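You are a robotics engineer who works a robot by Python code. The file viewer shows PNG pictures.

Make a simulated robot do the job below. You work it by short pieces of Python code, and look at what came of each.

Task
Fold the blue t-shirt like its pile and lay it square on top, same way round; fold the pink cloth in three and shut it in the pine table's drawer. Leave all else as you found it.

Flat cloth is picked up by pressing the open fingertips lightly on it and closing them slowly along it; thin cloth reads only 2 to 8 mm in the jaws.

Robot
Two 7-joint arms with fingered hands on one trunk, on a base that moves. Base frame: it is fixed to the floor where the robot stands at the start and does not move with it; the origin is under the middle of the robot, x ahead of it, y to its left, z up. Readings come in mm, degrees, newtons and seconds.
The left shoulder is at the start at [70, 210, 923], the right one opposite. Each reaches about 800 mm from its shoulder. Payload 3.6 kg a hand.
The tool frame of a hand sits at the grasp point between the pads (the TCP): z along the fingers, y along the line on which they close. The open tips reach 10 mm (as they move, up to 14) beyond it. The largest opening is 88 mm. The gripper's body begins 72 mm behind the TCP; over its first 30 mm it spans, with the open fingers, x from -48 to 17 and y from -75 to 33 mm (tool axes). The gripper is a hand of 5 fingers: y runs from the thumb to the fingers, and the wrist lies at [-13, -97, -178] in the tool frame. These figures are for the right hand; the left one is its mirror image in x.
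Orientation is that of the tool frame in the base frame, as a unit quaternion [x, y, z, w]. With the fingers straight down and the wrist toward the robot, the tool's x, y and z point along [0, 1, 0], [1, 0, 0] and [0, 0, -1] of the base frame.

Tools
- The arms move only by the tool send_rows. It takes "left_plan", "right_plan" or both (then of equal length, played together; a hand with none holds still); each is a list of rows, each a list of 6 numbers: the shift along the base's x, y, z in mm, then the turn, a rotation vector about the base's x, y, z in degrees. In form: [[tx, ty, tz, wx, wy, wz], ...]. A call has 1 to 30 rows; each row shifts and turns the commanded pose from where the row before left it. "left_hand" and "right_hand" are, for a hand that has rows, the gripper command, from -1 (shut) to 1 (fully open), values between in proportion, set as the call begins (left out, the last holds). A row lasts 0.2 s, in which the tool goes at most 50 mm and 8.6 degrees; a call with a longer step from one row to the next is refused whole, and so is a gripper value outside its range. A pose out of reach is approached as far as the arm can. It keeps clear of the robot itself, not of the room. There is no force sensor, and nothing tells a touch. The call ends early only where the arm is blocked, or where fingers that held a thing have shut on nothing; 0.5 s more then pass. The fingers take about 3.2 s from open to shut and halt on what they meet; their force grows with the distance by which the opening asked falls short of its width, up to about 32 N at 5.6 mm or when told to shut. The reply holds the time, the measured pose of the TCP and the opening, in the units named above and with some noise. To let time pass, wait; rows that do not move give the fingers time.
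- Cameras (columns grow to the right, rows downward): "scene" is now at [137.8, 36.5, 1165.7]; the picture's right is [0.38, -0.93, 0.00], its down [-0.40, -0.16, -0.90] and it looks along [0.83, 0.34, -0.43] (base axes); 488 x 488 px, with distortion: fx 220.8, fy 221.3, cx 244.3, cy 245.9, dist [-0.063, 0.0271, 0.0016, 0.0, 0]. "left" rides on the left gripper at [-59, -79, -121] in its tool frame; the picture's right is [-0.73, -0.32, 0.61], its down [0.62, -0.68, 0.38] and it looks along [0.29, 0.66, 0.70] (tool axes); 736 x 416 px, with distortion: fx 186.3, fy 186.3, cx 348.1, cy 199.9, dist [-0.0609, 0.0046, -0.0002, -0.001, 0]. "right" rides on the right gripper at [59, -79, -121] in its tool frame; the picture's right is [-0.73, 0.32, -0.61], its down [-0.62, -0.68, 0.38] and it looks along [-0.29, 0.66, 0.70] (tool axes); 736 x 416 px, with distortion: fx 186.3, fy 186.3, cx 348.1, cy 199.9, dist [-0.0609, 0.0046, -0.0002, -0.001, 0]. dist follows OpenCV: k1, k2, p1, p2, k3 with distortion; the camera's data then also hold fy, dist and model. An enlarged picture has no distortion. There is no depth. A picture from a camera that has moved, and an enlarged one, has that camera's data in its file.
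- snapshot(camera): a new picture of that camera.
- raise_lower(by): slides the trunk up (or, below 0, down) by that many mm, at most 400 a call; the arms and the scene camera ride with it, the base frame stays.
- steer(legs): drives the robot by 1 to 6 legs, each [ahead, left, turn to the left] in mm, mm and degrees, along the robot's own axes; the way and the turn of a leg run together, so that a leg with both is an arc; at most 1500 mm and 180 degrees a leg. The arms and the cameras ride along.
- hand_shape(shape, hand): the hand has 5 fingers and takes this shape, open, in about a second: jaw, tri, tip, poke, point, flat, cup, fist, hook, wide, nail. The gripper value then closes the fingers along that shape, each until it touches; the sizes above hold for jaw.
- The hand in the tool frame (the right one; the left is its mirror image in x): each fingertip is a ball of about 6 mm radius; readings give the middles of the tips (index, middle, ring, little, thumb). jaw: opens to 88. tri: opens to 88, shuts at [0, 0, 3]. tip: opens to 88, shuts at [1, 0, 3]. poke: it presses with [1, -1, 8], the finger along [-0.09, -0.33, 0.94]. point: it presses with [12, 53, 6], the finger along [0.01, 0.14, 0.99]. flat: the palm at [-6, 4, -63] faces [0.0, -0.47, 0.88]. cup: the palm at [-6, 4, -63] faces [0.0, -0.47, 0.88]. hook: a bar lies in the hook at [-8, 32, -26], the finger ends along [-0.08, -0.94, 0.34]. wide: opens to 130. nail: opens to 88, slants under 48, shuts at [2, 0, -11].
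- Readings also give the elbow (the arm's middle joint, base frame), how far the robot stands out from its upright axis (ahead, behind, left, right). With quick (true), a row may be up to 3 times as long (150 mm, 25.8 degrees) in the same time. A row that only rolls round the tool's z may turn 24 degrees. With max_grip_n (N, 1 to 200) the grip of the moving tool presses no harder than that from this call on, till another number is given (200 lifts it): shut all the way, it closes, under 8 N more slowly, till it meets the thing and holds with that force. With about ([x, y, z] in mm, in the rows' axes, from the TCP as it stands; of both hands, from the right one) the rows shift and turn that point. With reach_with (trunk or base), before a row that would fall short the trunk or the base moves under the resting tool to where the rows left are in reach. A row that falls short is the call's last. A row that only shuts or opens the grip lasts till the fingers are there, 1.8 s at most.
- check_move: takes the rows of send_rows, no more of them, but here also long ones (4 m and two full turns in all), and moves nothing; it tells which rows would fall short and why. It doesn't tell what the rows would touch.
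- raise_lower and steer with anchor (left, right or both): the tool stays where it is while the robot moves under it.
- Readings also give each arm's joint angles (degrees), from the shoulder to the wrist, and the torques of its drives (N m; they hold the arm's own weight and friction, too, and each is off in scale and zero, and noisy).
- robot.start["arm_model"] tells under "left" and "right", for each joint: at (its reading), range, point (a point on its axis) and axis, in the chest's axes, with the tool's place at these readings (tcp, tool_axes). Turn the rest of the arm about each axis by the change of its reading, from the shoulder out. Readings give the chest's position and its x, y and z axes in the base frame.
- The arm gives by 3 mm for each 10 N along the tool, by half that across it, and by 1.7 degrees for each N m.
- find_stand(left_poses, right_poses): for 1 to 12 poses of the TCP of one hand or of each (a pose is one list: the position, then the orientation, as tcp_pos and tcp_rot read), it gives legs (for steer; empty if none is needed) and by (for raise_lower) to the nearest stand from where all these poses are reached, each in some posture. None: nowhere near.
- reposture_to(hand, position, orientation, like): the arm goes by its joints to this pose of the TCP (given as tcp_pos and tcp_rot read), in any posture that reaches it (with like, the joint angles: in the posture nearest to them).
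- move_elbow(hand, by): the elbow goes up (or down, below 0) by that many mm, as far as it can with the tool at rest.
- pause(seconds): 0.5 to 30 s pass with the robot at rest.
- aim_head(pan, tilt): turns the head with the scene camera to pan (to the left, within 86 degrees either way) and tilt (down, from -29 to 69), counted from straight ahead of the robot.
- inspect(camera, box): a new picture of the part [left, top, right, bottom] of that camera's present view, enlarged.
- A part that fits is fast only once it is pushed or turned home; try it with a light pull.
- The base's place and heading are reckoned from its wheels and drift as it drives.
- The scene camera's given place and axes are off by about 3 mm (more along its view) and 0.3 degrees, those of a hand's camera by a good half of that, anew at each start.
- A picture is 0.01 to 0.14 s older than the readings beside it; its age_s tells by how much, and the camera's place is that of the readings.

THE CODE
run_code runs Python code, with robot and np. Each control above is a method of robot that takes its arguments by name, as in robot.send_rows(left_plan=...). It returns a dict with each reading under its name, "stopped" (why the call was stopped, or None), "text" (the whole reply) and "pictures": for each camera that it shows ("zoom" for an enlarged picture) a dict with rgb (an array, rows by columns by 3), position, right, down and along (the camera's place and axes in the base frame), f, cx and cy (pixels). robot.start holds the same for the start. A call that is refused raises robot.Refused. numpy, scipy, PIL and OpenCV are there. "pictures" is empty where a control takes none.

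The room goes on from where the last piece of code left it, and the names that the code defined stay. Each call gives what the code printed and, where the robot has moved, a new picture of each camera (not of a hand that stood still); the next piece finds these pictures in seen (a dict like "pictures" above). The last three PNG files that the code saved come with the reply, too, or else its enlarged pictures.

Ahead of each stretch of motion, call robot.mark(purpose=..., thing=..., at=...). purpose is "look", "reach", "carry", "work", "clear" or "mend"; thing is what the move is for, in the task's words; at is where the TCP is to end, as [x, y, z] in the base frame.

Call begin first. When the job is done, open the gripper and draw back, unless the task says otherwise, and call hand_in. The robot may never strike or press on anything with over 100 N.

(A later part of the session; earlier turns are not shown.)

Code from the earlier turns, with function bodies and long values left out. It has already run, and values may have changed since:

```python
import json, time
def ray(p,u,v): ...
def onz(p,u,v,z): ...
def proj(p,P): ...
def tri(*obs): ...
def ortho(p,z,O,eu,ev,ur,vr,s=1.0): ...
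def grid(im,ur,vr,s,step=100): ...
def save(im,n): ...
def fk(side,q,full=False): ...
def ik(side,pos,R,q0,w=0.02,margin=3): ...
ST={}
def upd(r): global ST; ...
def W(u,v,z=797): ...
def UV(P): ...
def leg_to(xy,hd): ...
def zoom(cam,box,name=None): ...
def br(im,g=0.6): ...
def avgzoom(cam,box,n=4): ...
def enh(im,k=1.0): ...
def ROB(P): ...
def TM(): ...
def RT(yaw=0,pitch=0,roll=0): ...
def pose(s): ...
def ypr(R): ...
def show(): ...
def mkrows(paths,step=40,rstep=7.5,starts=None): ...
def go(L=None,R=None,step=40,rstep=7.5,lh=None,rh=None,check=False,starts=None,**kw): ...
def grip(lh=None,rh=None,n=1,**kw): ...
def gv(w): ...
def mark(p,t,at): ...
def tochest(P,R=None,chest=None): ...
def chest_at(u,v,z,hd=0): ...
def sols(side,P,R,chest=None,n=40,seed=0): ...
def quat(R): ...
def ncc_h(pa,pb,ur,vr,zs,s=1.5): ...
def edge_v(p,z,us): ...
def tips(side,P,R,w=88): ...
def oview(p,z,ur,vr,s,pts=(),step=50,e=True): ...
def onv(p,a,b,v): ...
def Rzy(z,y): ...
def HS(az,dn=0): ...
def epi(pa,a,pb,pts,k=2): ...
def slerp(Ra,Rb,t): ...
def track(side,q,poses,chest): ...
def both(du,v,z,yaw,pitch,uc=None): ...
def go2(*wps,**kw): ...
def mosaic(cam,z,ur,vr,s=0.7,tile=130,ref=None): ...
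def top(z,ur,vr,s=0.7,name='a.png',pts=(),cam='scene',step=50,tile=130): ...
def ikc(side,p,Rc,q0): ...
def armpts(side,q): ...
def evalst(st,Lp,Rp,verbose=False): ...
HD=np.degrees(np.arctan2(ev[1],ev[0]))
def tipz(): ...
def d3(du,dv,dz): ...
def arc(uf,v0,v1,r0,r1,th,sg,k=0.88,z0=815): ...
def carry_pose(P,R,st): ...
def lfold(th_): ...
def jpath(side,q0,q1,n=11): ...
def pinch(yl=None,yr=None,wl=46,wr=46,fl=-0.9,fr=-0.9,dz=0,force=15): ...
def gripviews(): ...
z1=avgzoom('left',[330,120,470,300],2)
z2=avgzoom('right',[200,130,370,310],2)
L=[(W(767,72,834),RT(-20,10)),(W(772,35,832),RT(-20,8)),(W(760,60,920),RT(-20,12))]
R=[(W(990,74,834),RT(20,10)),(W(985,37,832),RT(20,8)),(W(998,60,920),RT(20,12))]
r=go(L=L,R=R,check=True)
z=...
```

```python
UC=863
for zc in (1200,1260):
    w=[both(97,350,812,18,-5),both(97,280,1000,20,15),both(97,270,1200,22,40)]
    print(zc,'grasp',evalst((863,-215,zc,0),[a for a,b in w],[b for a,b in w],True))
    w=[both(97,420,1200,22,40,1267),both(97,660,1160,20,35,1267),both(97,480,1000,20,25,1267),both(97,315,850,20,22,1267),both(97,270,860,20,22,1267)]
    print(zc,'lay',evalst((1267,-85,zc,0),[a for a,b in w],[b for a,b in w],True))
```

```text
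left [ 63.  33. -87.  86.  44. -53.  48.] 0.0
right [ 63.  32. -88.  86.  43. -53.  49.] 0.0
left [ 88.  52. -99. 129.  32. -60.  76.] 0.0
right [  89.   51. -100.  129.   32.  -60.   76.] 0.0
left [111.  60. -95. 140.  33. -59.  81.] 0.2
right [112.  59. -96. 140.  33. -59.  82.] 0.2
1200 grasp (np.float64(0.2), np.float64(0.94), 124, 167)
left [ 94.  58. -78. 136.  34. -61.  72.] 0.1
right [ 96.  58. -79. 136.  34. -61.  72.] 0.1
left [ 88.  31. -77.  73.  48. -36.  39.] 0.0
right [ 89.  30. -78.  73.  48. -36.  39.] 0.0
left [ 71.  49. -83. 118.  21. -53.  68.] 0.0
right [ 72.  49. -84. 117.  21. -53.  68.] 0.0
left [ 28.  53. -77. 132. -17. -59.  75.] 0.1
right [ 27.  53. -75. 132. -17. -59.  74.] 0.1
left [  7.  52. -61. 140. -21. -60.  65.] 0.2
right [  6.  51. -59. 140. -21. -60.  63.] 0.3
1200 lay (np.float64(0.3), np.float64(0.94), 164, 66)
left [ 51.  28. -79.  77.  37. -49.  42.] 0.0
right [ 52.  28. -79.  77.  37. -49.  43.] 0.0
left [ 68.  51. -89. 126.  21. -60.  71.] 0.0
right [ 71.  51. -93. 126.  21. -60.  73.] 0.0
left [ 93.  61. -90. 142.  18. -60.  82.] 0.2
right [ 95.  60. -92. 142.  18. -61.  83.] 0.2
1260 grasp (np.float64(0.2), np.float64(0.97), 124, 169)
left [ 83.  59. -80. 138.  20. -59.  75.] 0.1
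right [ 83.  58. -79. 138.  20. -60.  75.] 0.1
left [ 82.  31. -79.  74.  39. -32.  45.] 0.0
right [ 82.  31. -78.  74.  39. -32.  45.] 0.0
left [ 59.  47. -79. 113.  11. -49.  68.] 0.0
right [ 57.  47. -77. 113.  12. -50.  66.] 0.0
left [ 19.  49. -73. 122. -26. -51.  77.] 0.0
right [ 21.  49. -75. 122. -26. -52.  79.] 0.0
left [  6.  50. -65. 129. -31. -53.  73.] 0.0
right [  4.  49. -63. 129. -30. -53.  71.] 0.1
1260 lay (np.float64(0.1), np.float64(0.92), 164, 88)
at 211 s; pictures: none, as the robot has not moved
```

```python
mark('reach','blue t-shirt',W(960,357,810))
upd(robot.raise_lower(by=115)); upd(robot.steer(legs=[leg_to(W(865,-230),HD)]))
L=[(W(760,335,890),RT(-18,0))]; R=[(W(965,345,890),RT(18,0))]
r=go(L=L,R=R,check=True)
if 'short' not in r['text']:
    go(L=L,R=R,step=35,lh=gv(50),rh=gv(50)); show()
    top(818,(650,1450),(-40,700),0.7,'a.png')
    top(816,(690,1040),(230,430),0.35,'b.png',cam='left',tile=220)
    top(816,(690,1040),(230,430),0.35,'c.png',cam='right',tile=220)
```

```text
6 rows: every row is in reach
left fingertips at the last pose, as now bent (base frame): [[1232.0, 96.0, 887.0], [1231.0, 110.0, 888.0], [1230.0, 124.0, 891.0], [1232.0, 136.0, 901.0], [1182.0, 99.0, 889.0]]
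right fingertips at the last pose, as now bent (base frame): [[1304.0, -70.0, 888.0], [1313.0, -82.0, 888.0], [1322.0, -91.0, 891.0], [1330.0, -100.0, 901.0], [1268.0, -104.0, 888.0]]
left uvz [760.4 334.2 890.2] ypr [-18.2   0.1  -0.1] w 49.6 q [67.0, 38.7, -88.2, 96.6, 40.9, -53.8, 53.5] elb [ 487.1   73.7 1132. ]
right uvz [965.3 343.6 890.3] ypr [18.1 -0.3  0. ] w 49.6 q [66.2, 36.5, -86.4, 93.7, 41.6, -54.5, 51.5] elb [1234.9   78.  1127. ]
robot uv [ 865.2 -232.1 1231.4] hd 0.0 t 216.5
at 216 s; pictures: scene, right, left, a.png, b.png, c.png
```

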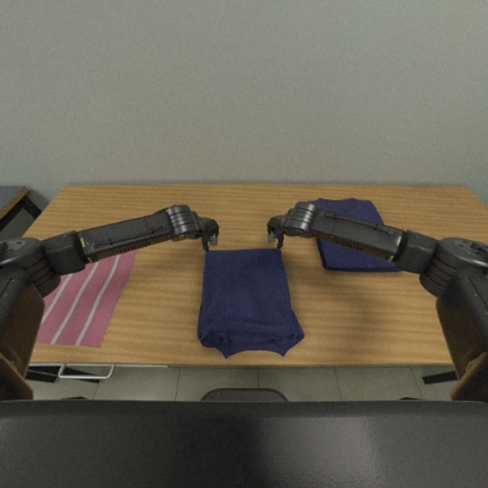

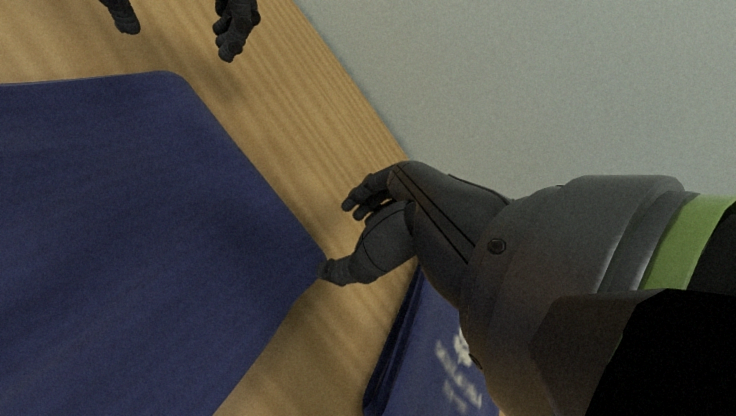

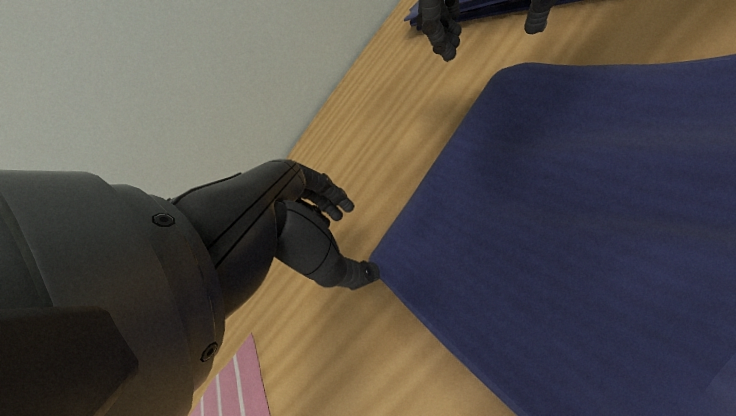

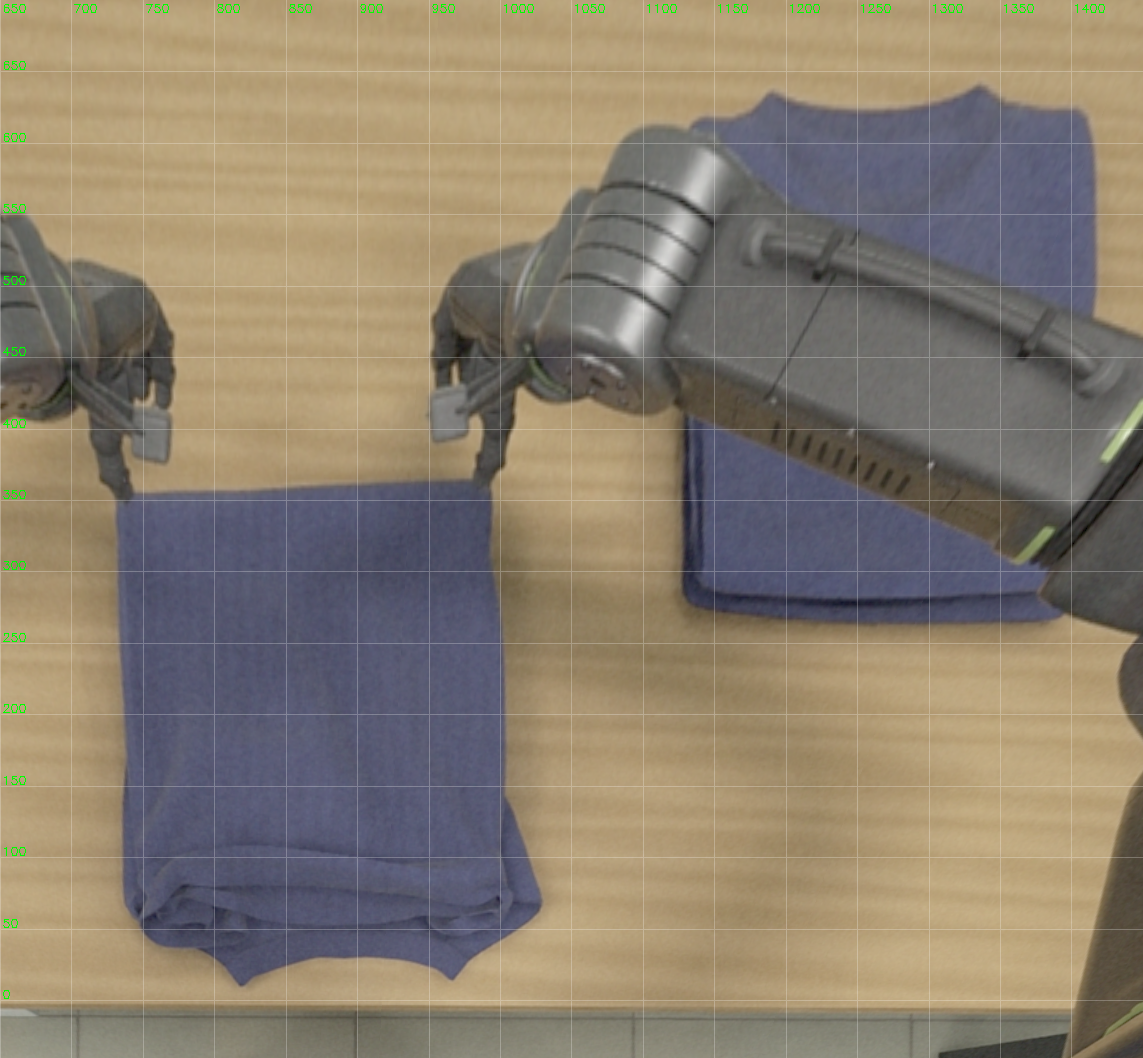

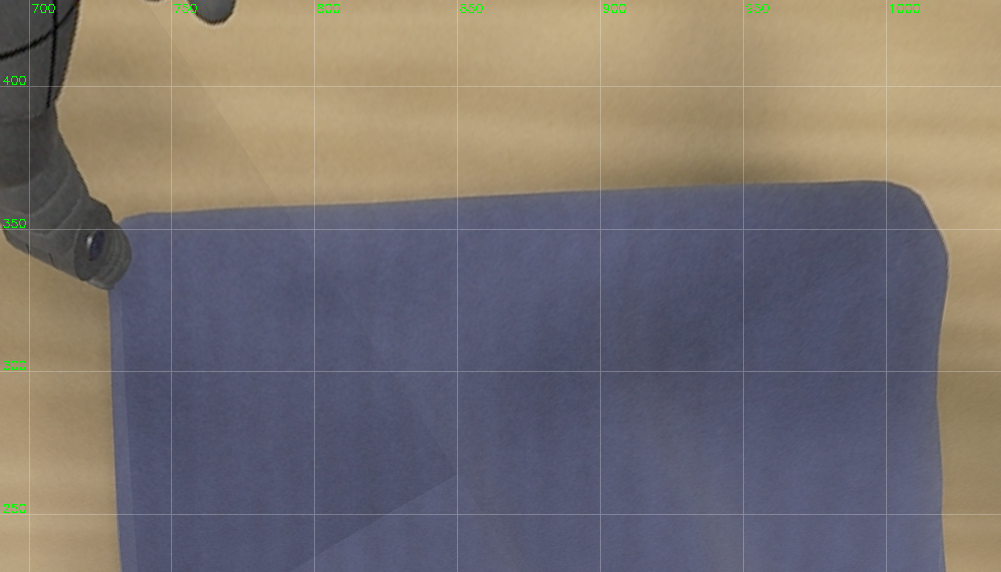

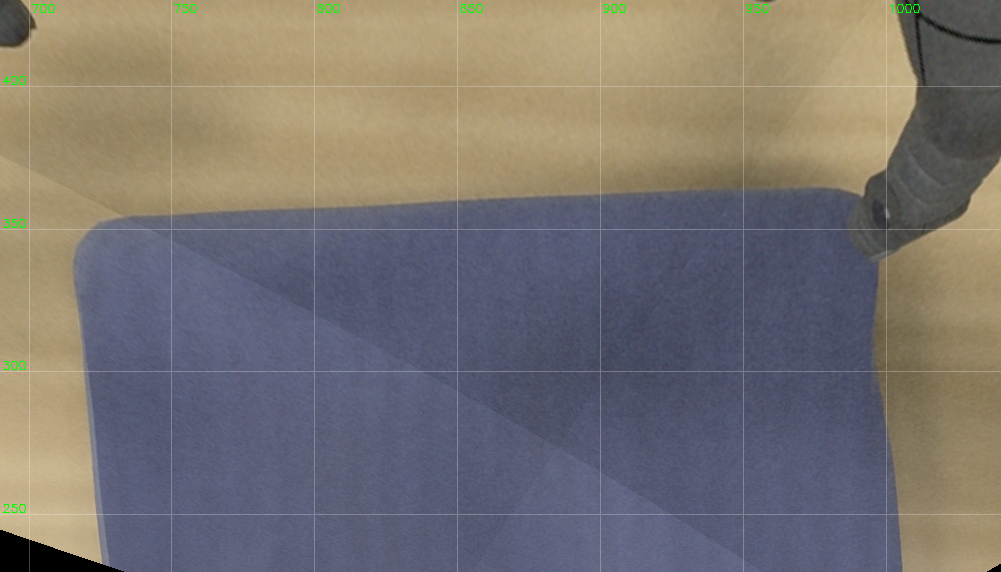

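```python
RL=RT(-16,-4); RR=RT(16,-4)
L=[(W(767,340,850),RL),(W(767,340,811),RL)]; R=[(W(958,349,850),RR),(W(958,349,811),RR)]
r=go(L=L,R=R,check=True)
if 'short' not in r['text']:
    go(L=L,R=R,step=[20,8]); show(); tipz()
    pinch(-16,16,50,50,-0.85,-0.85,dz=-1,force=18); gripviews()
```

```text
3 rows: every row is in reach
left fingertips at the last pose, as now bent (base frame): [[1246.0, 93.0, 805.0], [1245.0, 107.0, 806.0], [1244.0, 121.0, 809.0], [1246.0, 133.0, 819.0], [1183.0, 93.0, 812.0]]
right fingertips at the last pose, as now bent (base frame): [[1312.0, -58.0, 807.0], [1321.0, -70.0, 807.0], [1329.0, -80.0, 810.0], [1338.0, -88.0, 820.0], [1265.0, -99.0, 811.0]]
left uvz [766.8 339.9 813.8] ypr [-16.1  -4.1   0.1] w 49.6 q [62.0, 30.8, -91.0, 81.7, 40.4, -48.5, 52.8] elb [ 524.3   82.1 1100. ]
right uvz [957.5 349.  815.2] ypr [15.9 -3.8  0.1] w 50.3 q [61.3, 28.7, -89.1, 79.0, 40.8, -48.6, 51.0] elb [1197.8   84.4 1096. ]
robot uv [ 865.2 -232.1 1231.3] hd 0.0 t 218.6
left [[780.6, 367.1, 807.6], [765.9, 371.7, 809.0], [753.3, 375.4, 811.6], [742.7, 381.9, 821.3], [756.1, 309.5, 814.1]]
right [[944.4, 377.5, 809.7], [958.2, 380.8, 809.7], [970.6, 385.2, 813.7], [982.5, 390.3, 823.4], [966.6, 317.4, 815.0]]
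left uvz [763.  320.2 815.6] ypr [-16.2  -3.8   0.1] w 0.0 q [60.7, 33.9, -90.6, 87.7, 37.2, -50.2, 55.7] elb [ 509.1   72.8 1098. ]
right uvz [963.4 329.3 816.2] ypr [15.9 -3.6  0.1] w 1.0 q [60.0, 32.0, -88.8, 85.1, 37.6, -50.4, 54.0] elb [1214.2   74.  1094. ]
robot uv [ 865.2 -232.1 1231. ] hd 0.0 t 221.6
[[-5.8, 4.5, 4.6], [9.0, 3.8, 4.2], [24.0, -0.2, 1.2], [35.6, 1.0, -10.2], [0.6, -12.8, 3.5]] [[6.5, 1.8, 3.1], [-8.5, 1.4, 3.0], [-23.3, -0.4, 1.0], [-35.7, -0.1, -10.9], [0.7, -13.1, 2.0]]
at 222 s; pictures: scene, right, left, g.png
```

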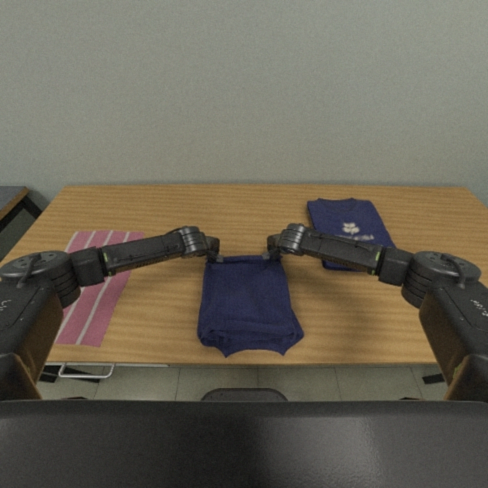

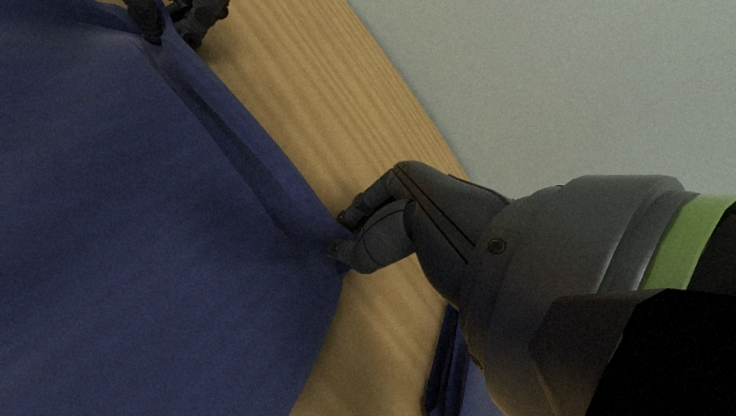

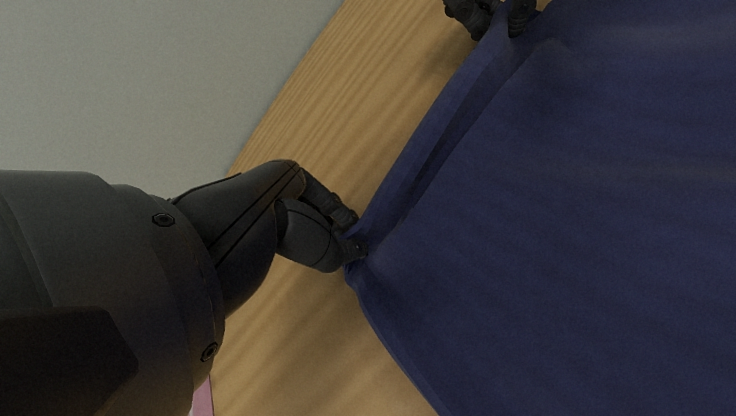

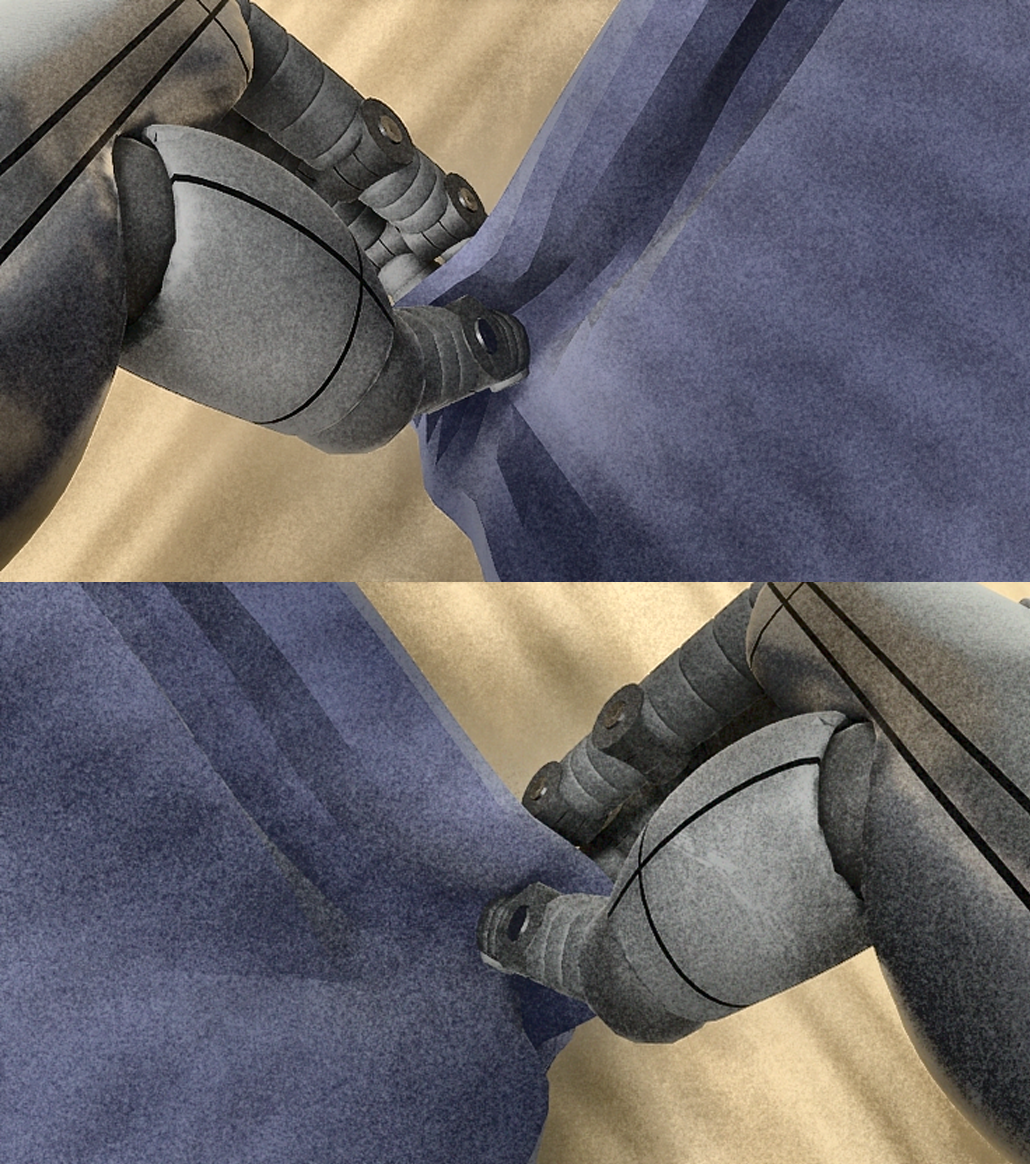

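```python
mark('carry','blue t-shirt',W(1367,315,850))
L=[(W(762,305,900),RT(-18,3)),(W(762,275,1040),RT(-20,18)),(W(762,290,1205),RT(-22,38))]
R=[(W(964,312,900),RT(18,3)),(W(964,278,1040),RT(20,18)),(W(964,290,1205),RT(22,38))]
r=go(L=L,R=R,check=True)
if 'short' not in r['text']:
    go(L=L,R=R,step=[15,22,22]); show(); print(ST['left_fingertips'],ST['right_fingertips'])
    time.sleep(2)
    z=avgzoom('scene',[160,110,330,300],2); save(enh(z['rgb'],2),'a.png')
```

```text
12 rows: every row is in reach
left fingertips at the last pose, as now bent (base frame): [[1171.0, 79.0, 1199.0], [1171.0, 97.0, 1198.0], [1167.0, 109.0, 1199.0], [1160.0, 121.0, 1208.0], [1157.0, 85.0, 1189.0]]
right fingertips at the last pose, as now bent (base frame): [[1235.0, -101.0, 1198.0], [1245.0, -113.0, 1198.0], [1252.0, -125.0, 1198.0], [1256.0, -139.0, 1208.0], [1229.0, -113.0, 1189.0]]
left uvz [ 759.9  290.4 1199.7] ypr [-21.5  37.5  -0.2] w 0.0 q [82.0, 57.6, -69.6, 133.7, 32.4, -60.7, 65.4] elb [ 411.8   23.8 1215. ]
right uvz [ 964.4  289.7 1199.5] ypr [21.7 37.8  0.2] w 0.0 q [80.9, 55.8, -68.7, 133.7, 31.3, -62.2, 65.5] elb [1315.1   29.8 1211. ]
robot uv [ 865.2 -232.1 1230.8] hd 0.0 t 226.9
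[[-5.8, 4.5, 4.6], [12.4, 3.6, 5.5], [24.3, 0.7, 0.3], [35.6, 1.0, -10.2], [-0.2, -10.5, 2.3]] [[6.4, 3.0, 4.5], [-10.1, 1.0, 3.5], [-23.3, -0.4, 1.0], [-35.7, -0.1, -10.9], [0.6, -12.8, 3.0]]
at 228 s; pictures: scene, right, left, a.png
```

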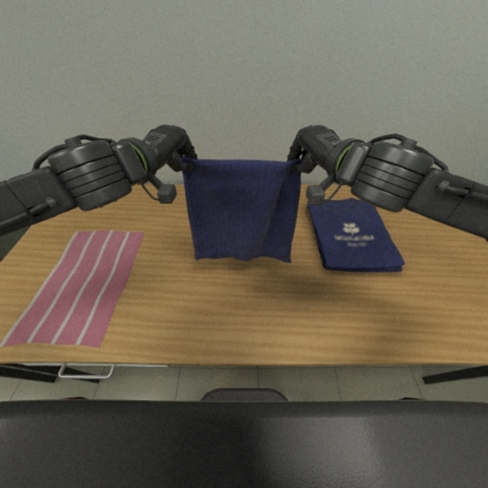

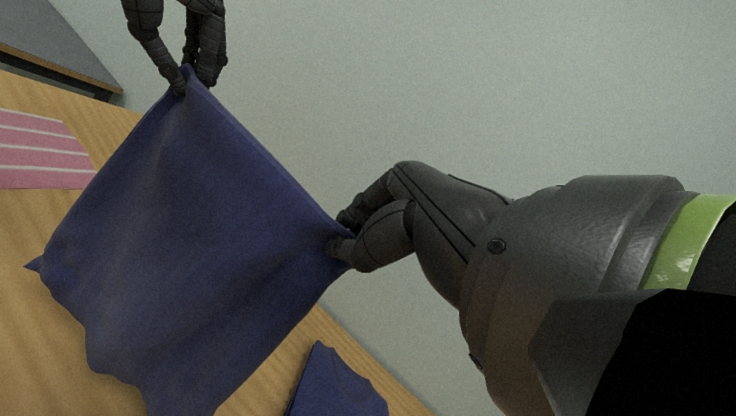

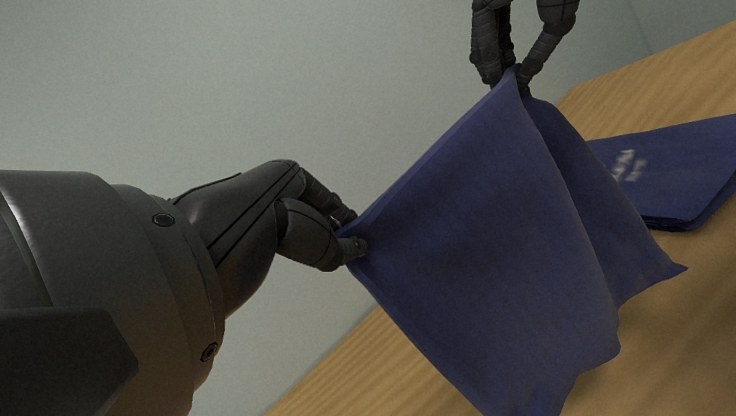

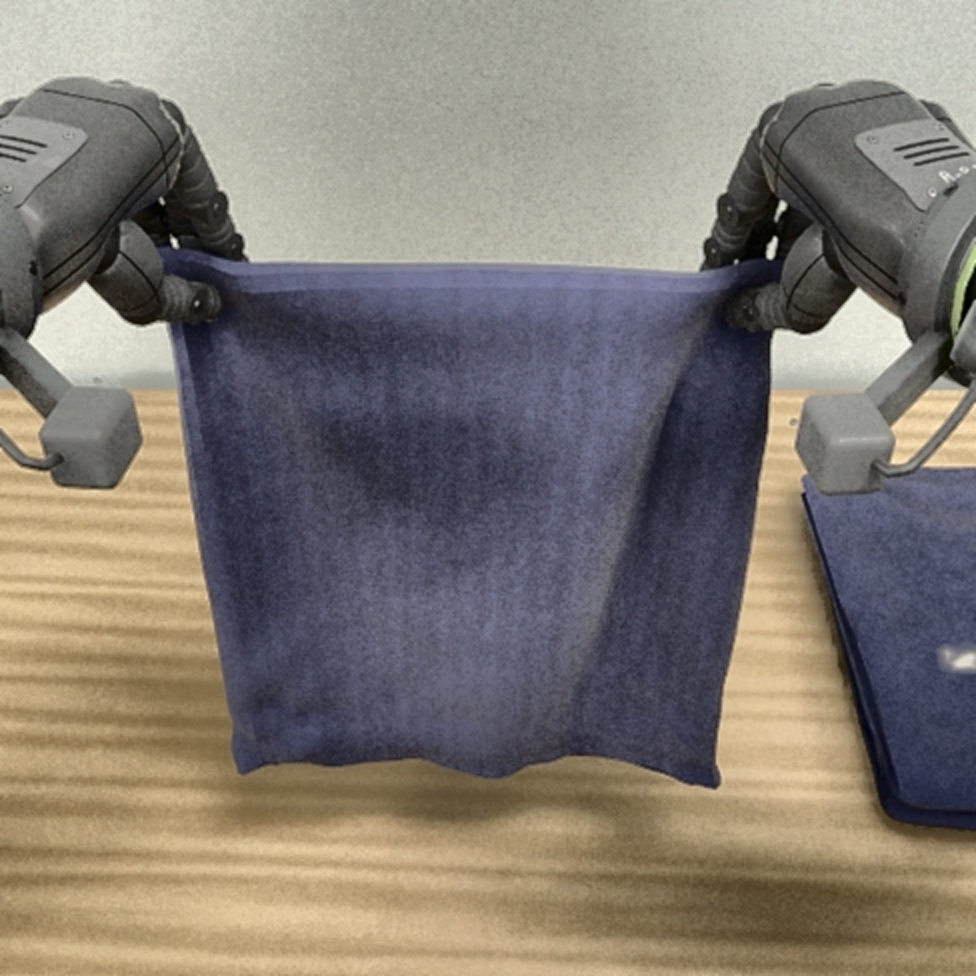

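```python
Za=avgzoom('scene',[160,110,330,300],2)
zl=avgzoom('left',[480,200,700,416],2); zr=avgzoom('right',[0,200,240,416],2)
save(np.vstack([enh(zl['rgb'],1.5),enh(zr['rgb'],1.5)]),'a.png')
sl=robot.snapshot(camera='left')['pictures']['left']; sr=robot.snapshot(camera='right')['pictures']['right']
for nm,o in [('hemR',((Za,359,392.5),(sl,686,268))),('hemL',((Za,120,386),(sr,44,283))),('mid',((Za,245,388),(sl,619,350),(sr,90,368)))]:
    X,e=tri(*o); print(nm,UV(X),e)
print(proj(sl,[W(940,300,865),W(790,300,865)]),proj(sr,[W(940,300,865),W(790,300,865)]),onv(sr,24,267,300))
```

```text
hemR [999.  242.5 908.1] [0.9, 0.9]
hemL [717.6 282.4 854.4] [7.1, 7.1]
mid [872.7 248.8 910.9] [2.8, 1.8, 1.9]
[[600.6 301.9]
 [536.3 386.5]] [[160.9 391.7]
 [ 95.3 306.6]] [629.6 300.  764.1]
at 228 s; pictures: a.png
```

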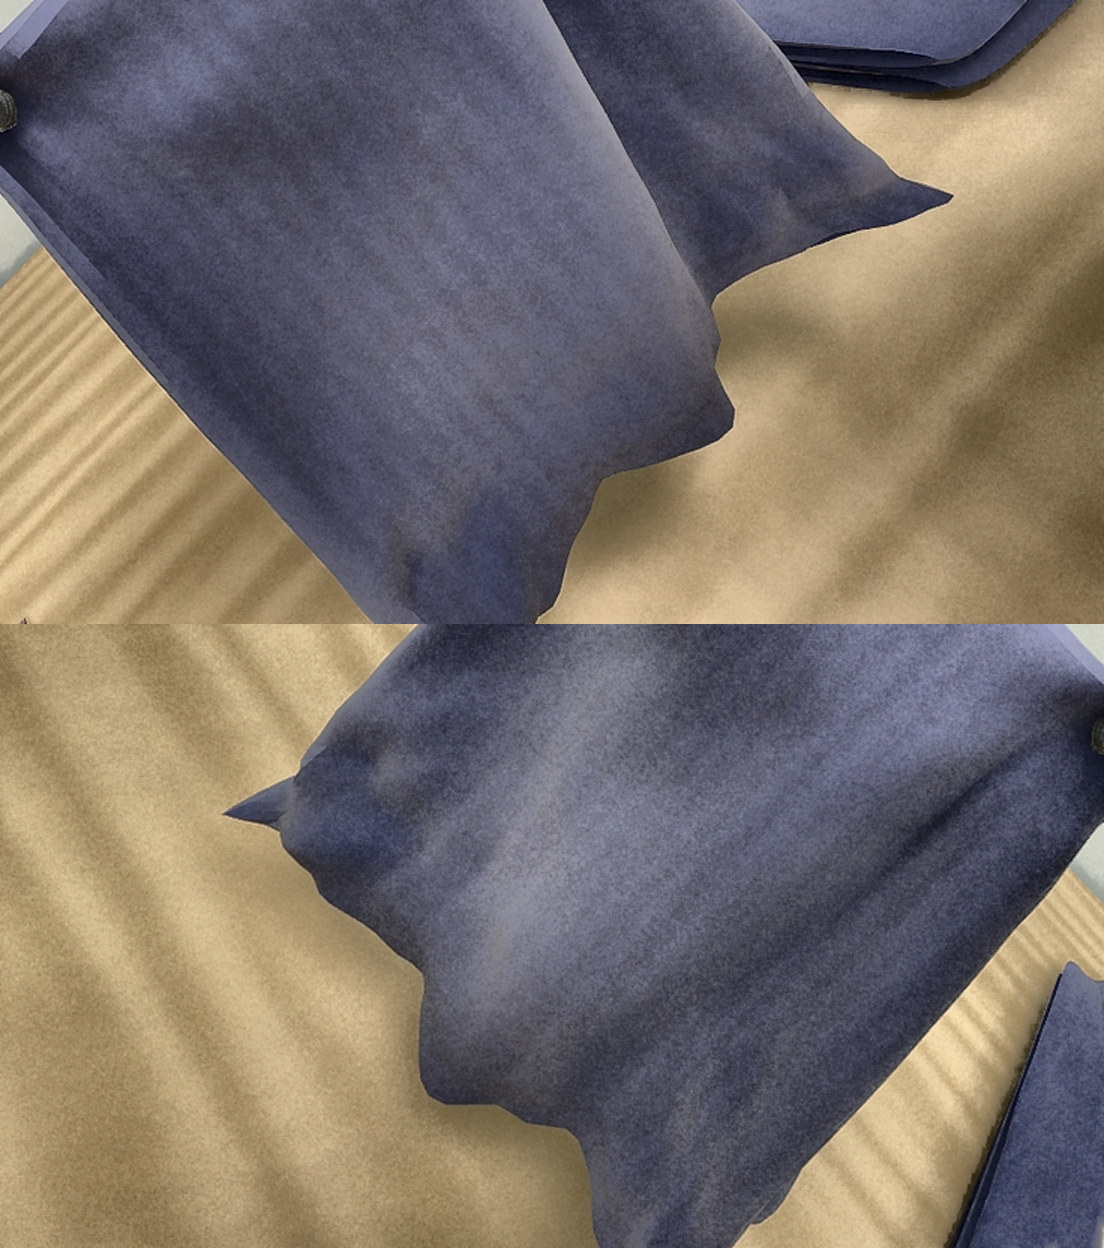

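```python
upd(robot.steer(legs=[leg_to(W(1268,-75),HD)])); show()
time.sleep(1.5)
top(830,(1050,1500),(200,720),0.5,'a.png')
```

```text
left uvz [1156.2  447.7 1199.4] ypr [-21.3  37.5  -0.3] w 0.0 q [81.9, 57.6, -69.7, 133.8, 32.1, -60.7, 65.6] elb [ 810.2  181.2 1215. ]
right uvz [1360.3  447.6 1199.5] ypr [21.9 37.8 -0.1] w 0.0 q [80.8, 55.8, -68.7, 133.8, 31.0, -62.2, 65.6] elb [1713.3  189.5 1211. ]
robot uv [1263.4  -79.8 1231.5] hd 0.1 t 230.7
at 233 s; pictures: scene, right, left, a.png
```

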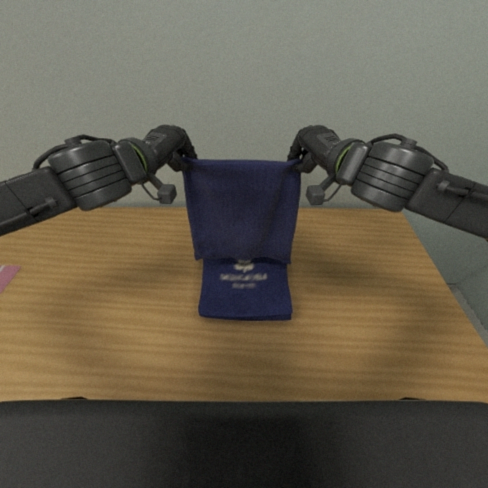

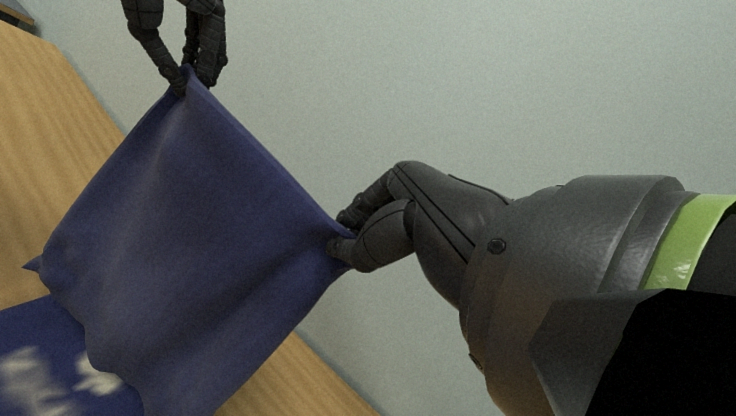

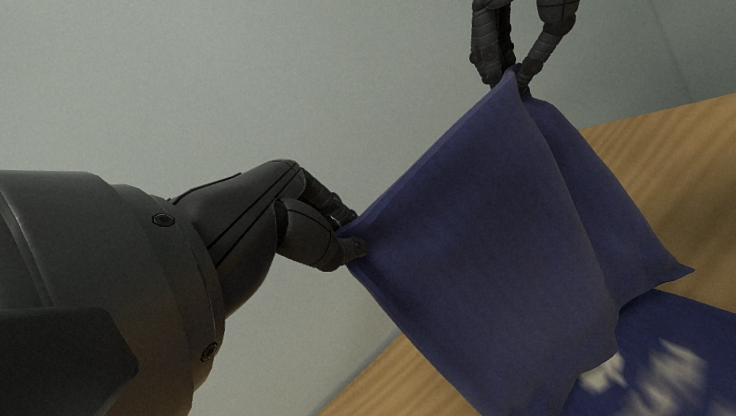

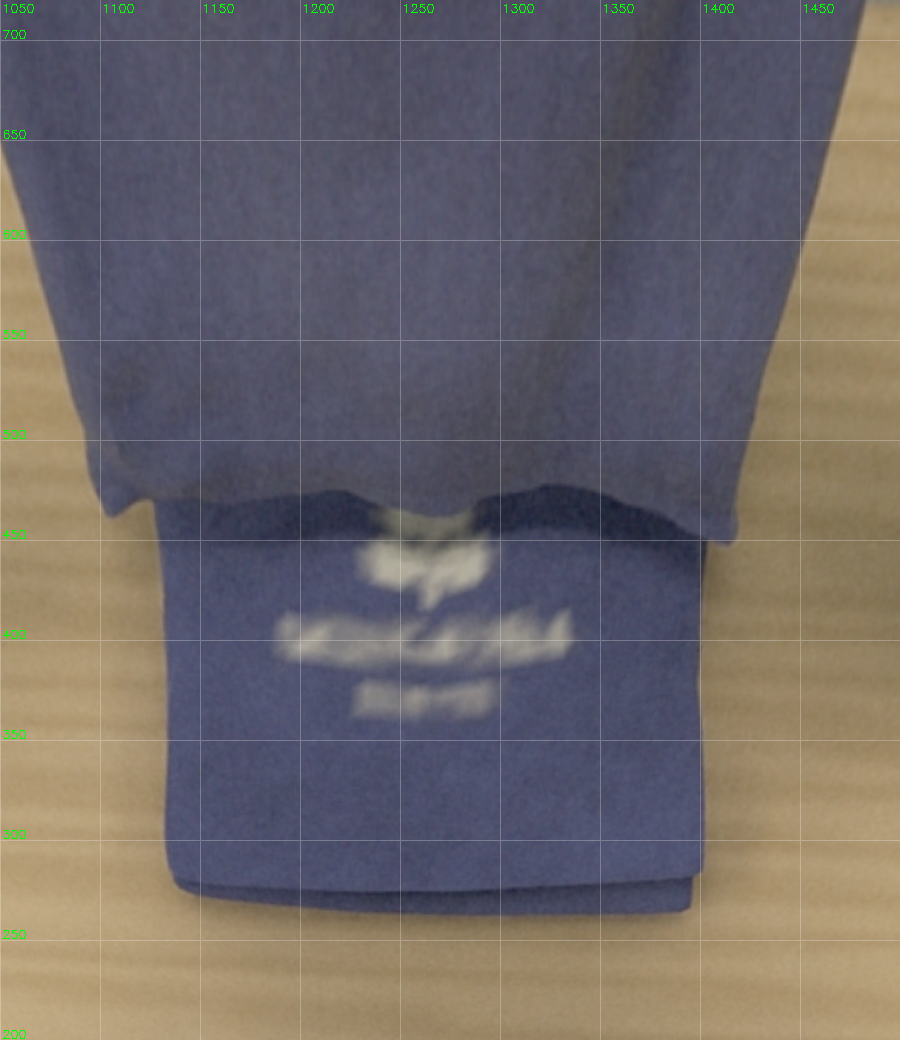

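```python
w=[both(102,678,1180,20,38,1262),both(102,675,1135,20,36,1262),both(102,640,1116,20,34,1262),both(102,585,1100,20,31,1263)]
r=go2(*w,check=True)
if 'short' not in r['text']:
    go2(w[0],step=18); upd(robot.pause(seconds=1))
    go2(*w[1:],step=[10,10,12]); show()
    z=avgzoom('scene',[185,160,305,300],2); save(enh(z['rgb'],2),'a.png')
```

```text
11 rows: every row is in reach
left fingertips at the last pose, as now bent (base frame): [[1591.0, -195.0, 1099.0], [1590.0, -177.0, 1098.0], [1585.0, -165.0, 1100.0], [1579.0, -153.0, 1109.0], [1576.0, -189.0, 1093.0]]
right fingertips at the last pose, as now bent (base frame): [[1655.0, -373.0, 1098.0], [1664.0, -386.0, 1097.0], [1670.0, -398.0, 1099.0], [1674.0, -411.0, 1110.0], [1647.0, -386.0, 1092.0]]
left uvz [1160.8  585.3 1099.5] ypr [-19.5  31.4  -0.3] w 0.0 q [75.2, 42.7, -75.3, 100.2, 29.5, -44.7, 55.8] elb [ 866.8  232.7 1176. ]
right uvz [1364.5  585.2 1099.5] ypr [20.2 30.8 -0.3] w 0.0 q [75.3, 42.1, -75.2, 100.0, 30.2, -45.6, 54.8] elb [1659.8  235.1 1176. ]
robot uv [1263.5  -79.7 1231.3] hd 0.1 t 240.4
at 241 s; pictures: scene, right, left, a.png
```

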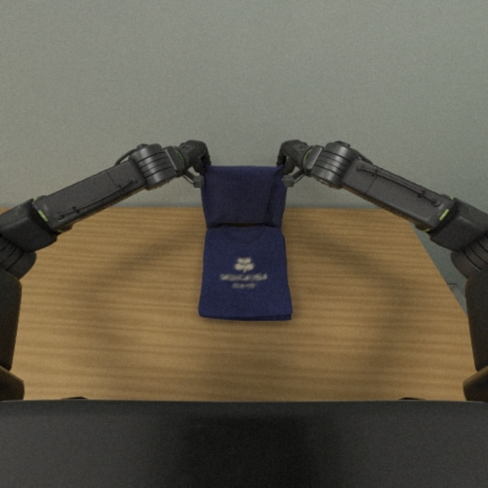

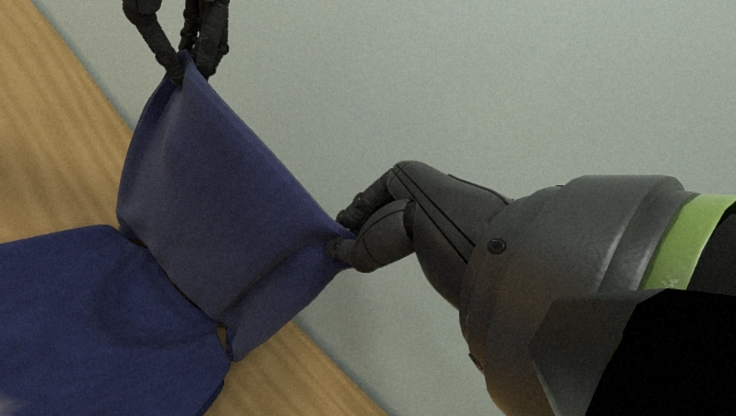

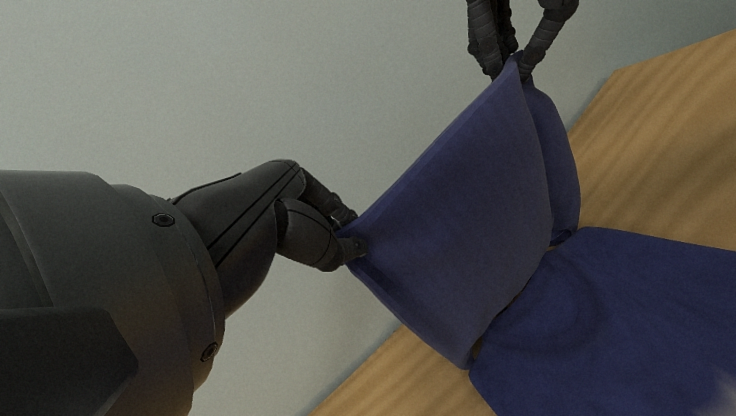

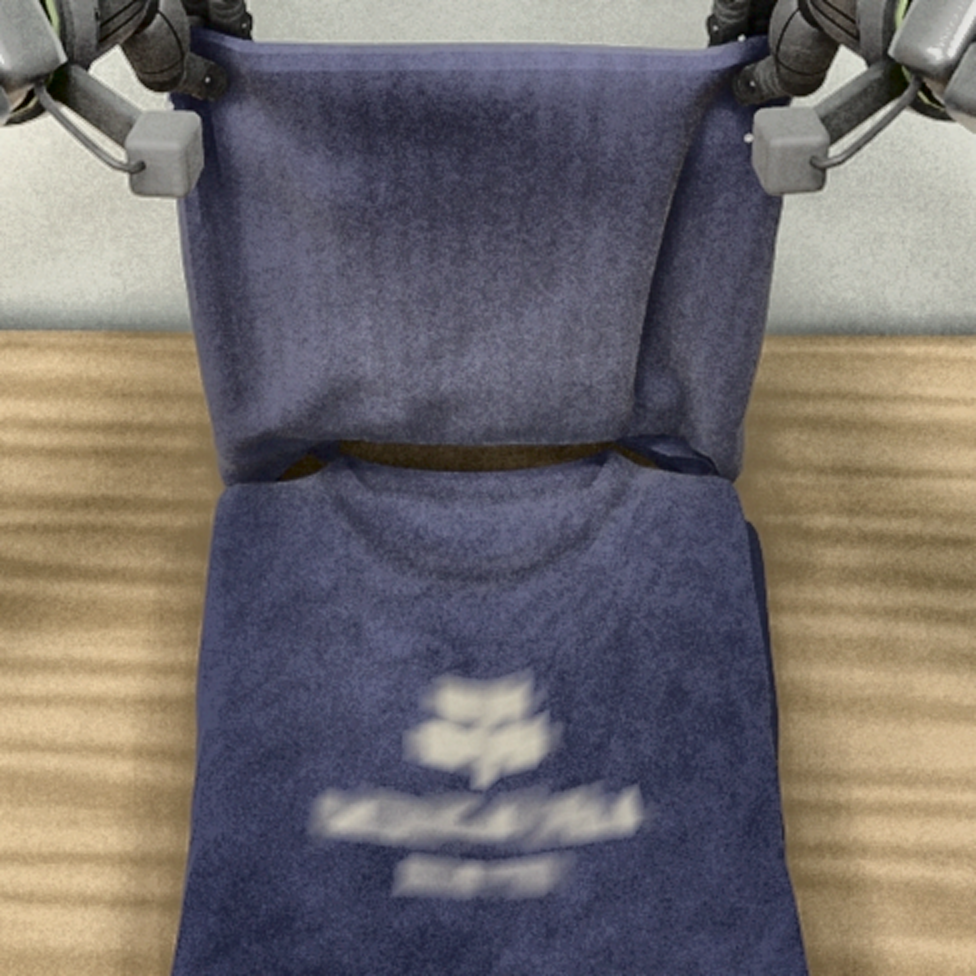

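```python
w=[both(102,520,1065,20,29,1264),both(102,445,995,20,27,1265),both(102,385,920,20,25,1266),both(102,345,875,20,24,1267)]
r=go2(*w,check=True)
if 'short' not in r['text']:
    go2(*w,step=16); show()
    top(842,(1050,1500),(200,720),0.5,'a.png')
    z=avgzoom('scene',[185,205,305,335],2); save(enh(z['rgb'],2),'b.png')
```

```text
10 rows: every row is in reach
left fingertips at the last pose, as now bent (base frame): [[1364.0, -282.0, 874.0], [1364.0, -264.0, 873.0], [1360.0, -252.0, 875.0], [1354.0, -240.0, 885.0], [1349.0, -276.0, 870.0]]
right fingertips at the last pose, as now bent (base frame): [[1430.0, -460.0, 874.0], [1439.0, -473.0, 873.0], [1445.0, -485.0, 875.0], [1450.0, -497.0, 886.0], [1421.0, -473.0, 869.0]]
left uvz [1165.   343.7  876.3] ypr [-20.1  24.    0.3] w 0.0 q [36.0, 53.7, -84.5, 129.2, -20.4, -57.8, 81.7] elb [ 824.6  117.1 1067. ]
right uvz [1369.2  344.   876.5] ypr [19.6 24.3  0.4] w 0.0 q [34.8, 54.6, -83.4, 129.3, -21.1, -56.9, 82.5] elb [1708.3  113.4 1068. ]
robot uv [1263.5  -79.7 1231.4] hd 0.1 t 245.8
at 248 s; pictures: scene, right, left, a.png, b.png
```

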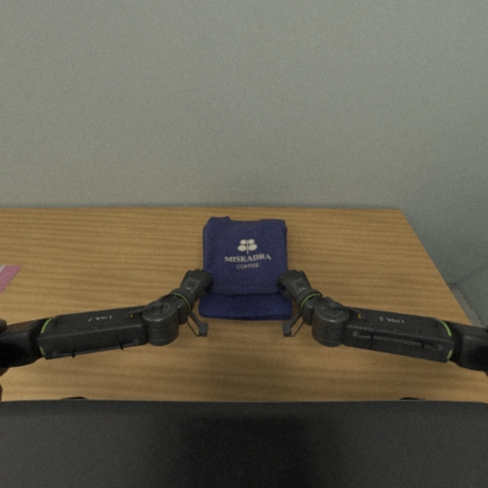

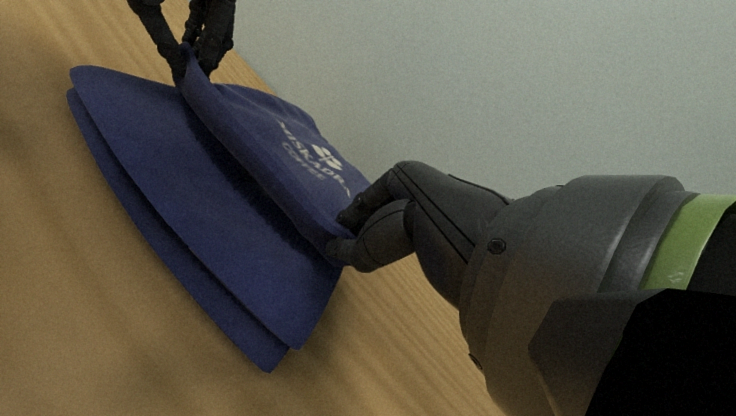

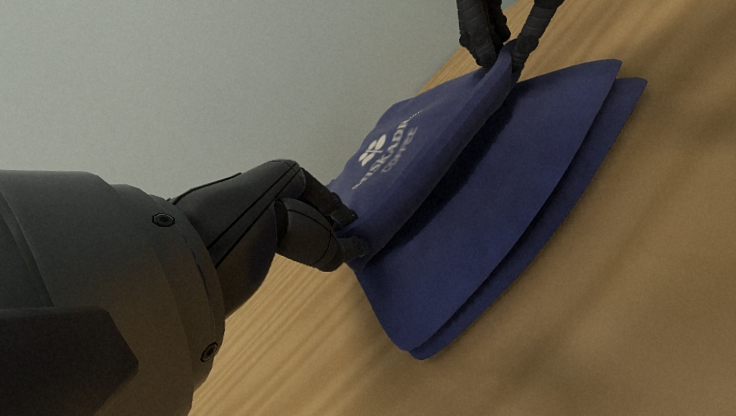

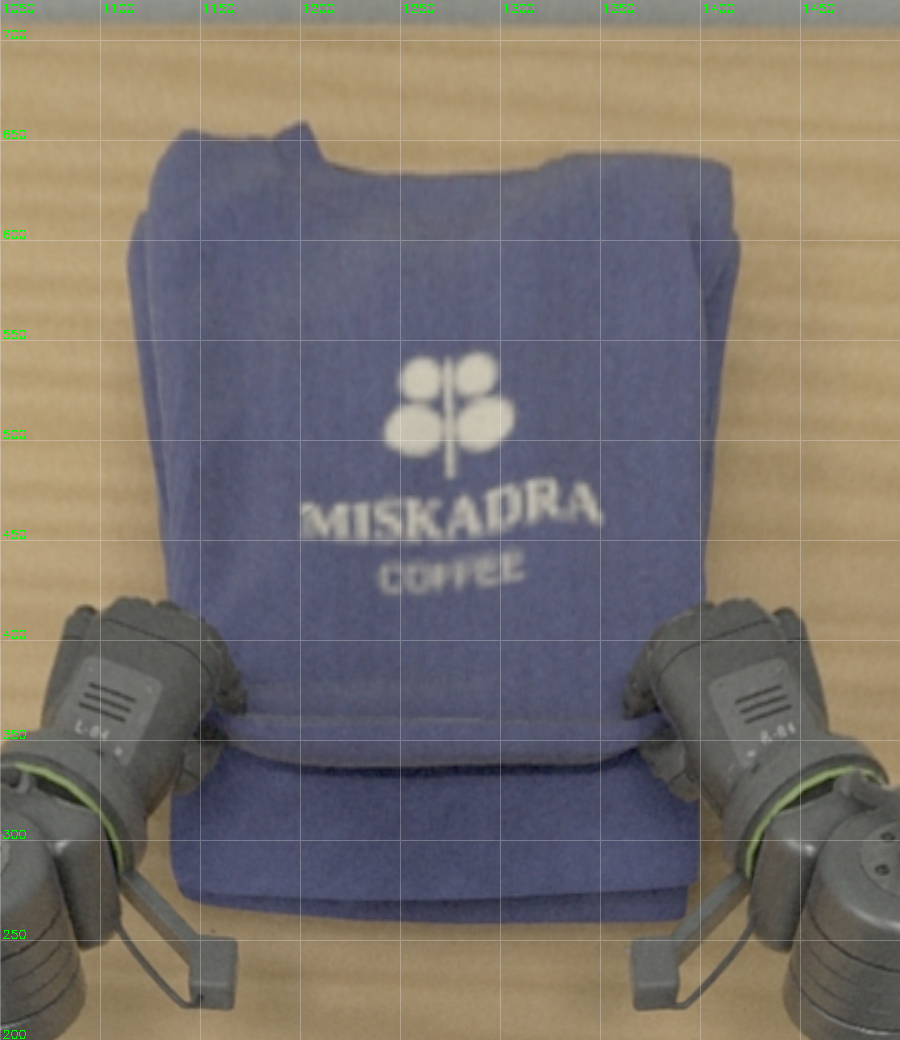

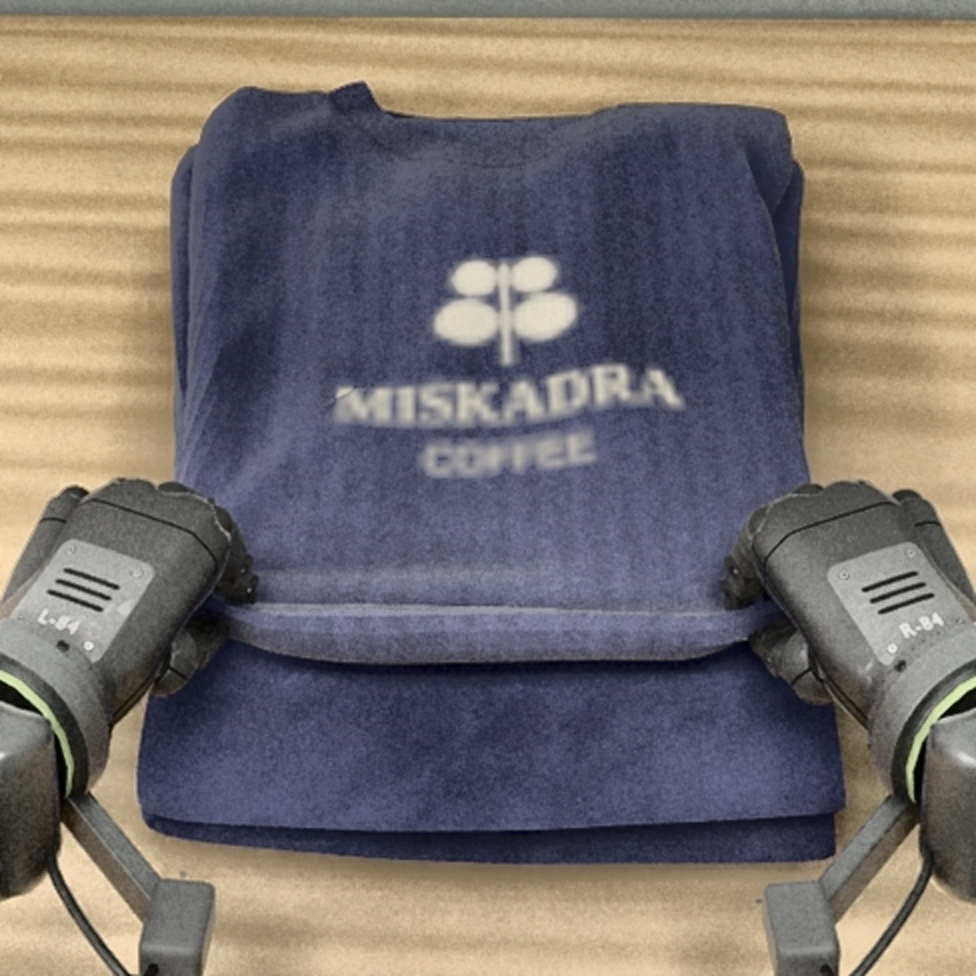

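```python
w=[both(102,318,860,20,26,1266),both(102,303,852,20,28,1266)]
r=go2(*w,check=True)
if 'short' not in r['text']:
    go2(*w,step=8); show()
    top(845,(1050,1500),(200,720),0.5,'a.png')
    z=avgzoom('scene',[185,205,305,335],2); save(enh(z['rgb'],2),'b.png')
```

```text
2 rows: every row is in reach
left fingertips at the last pose, as now bent (base frame): [[1325.0, -295.0, 850.0], [1324.0, -277.0, 849.0], [1321.0, -265.0, 851.0], [1314.0, -253.0, 861.0], [1311.0, -289.0, 845.0]]
right fingertips at the last pose, as now bent (base frame): [[1390.0, -474.0, 850.0], [1399.0, -486.0, 850.0], [1406.0, -498.0, 851.0], [1411.0, -511.0, 862.0], [1382.0, -486.0, 844.0]]
left uvz [1164.2  304.9  857.5] ypr [-20.4  28.9   0.4] w 0.0 q [27.5, 54.7, -87.3, 129.2, -38.9, -58.3, 90.0] elb [ 821.4   88.4 1055. ]
right uvz [1367.8  304.3  856.4] ypr [20.1 28.7 -0.6] w 0.0 q [26.7, 54.8, -86.6, 129.3, -38.8, -58.7, 89.6] elb [1709.3   87.4 1054. ]
robot uv [1263.6  -79.5 1232.5] hd 0.1 t 252.4
at 253 s; pictures: scene, right, left, a.png, b.png
```

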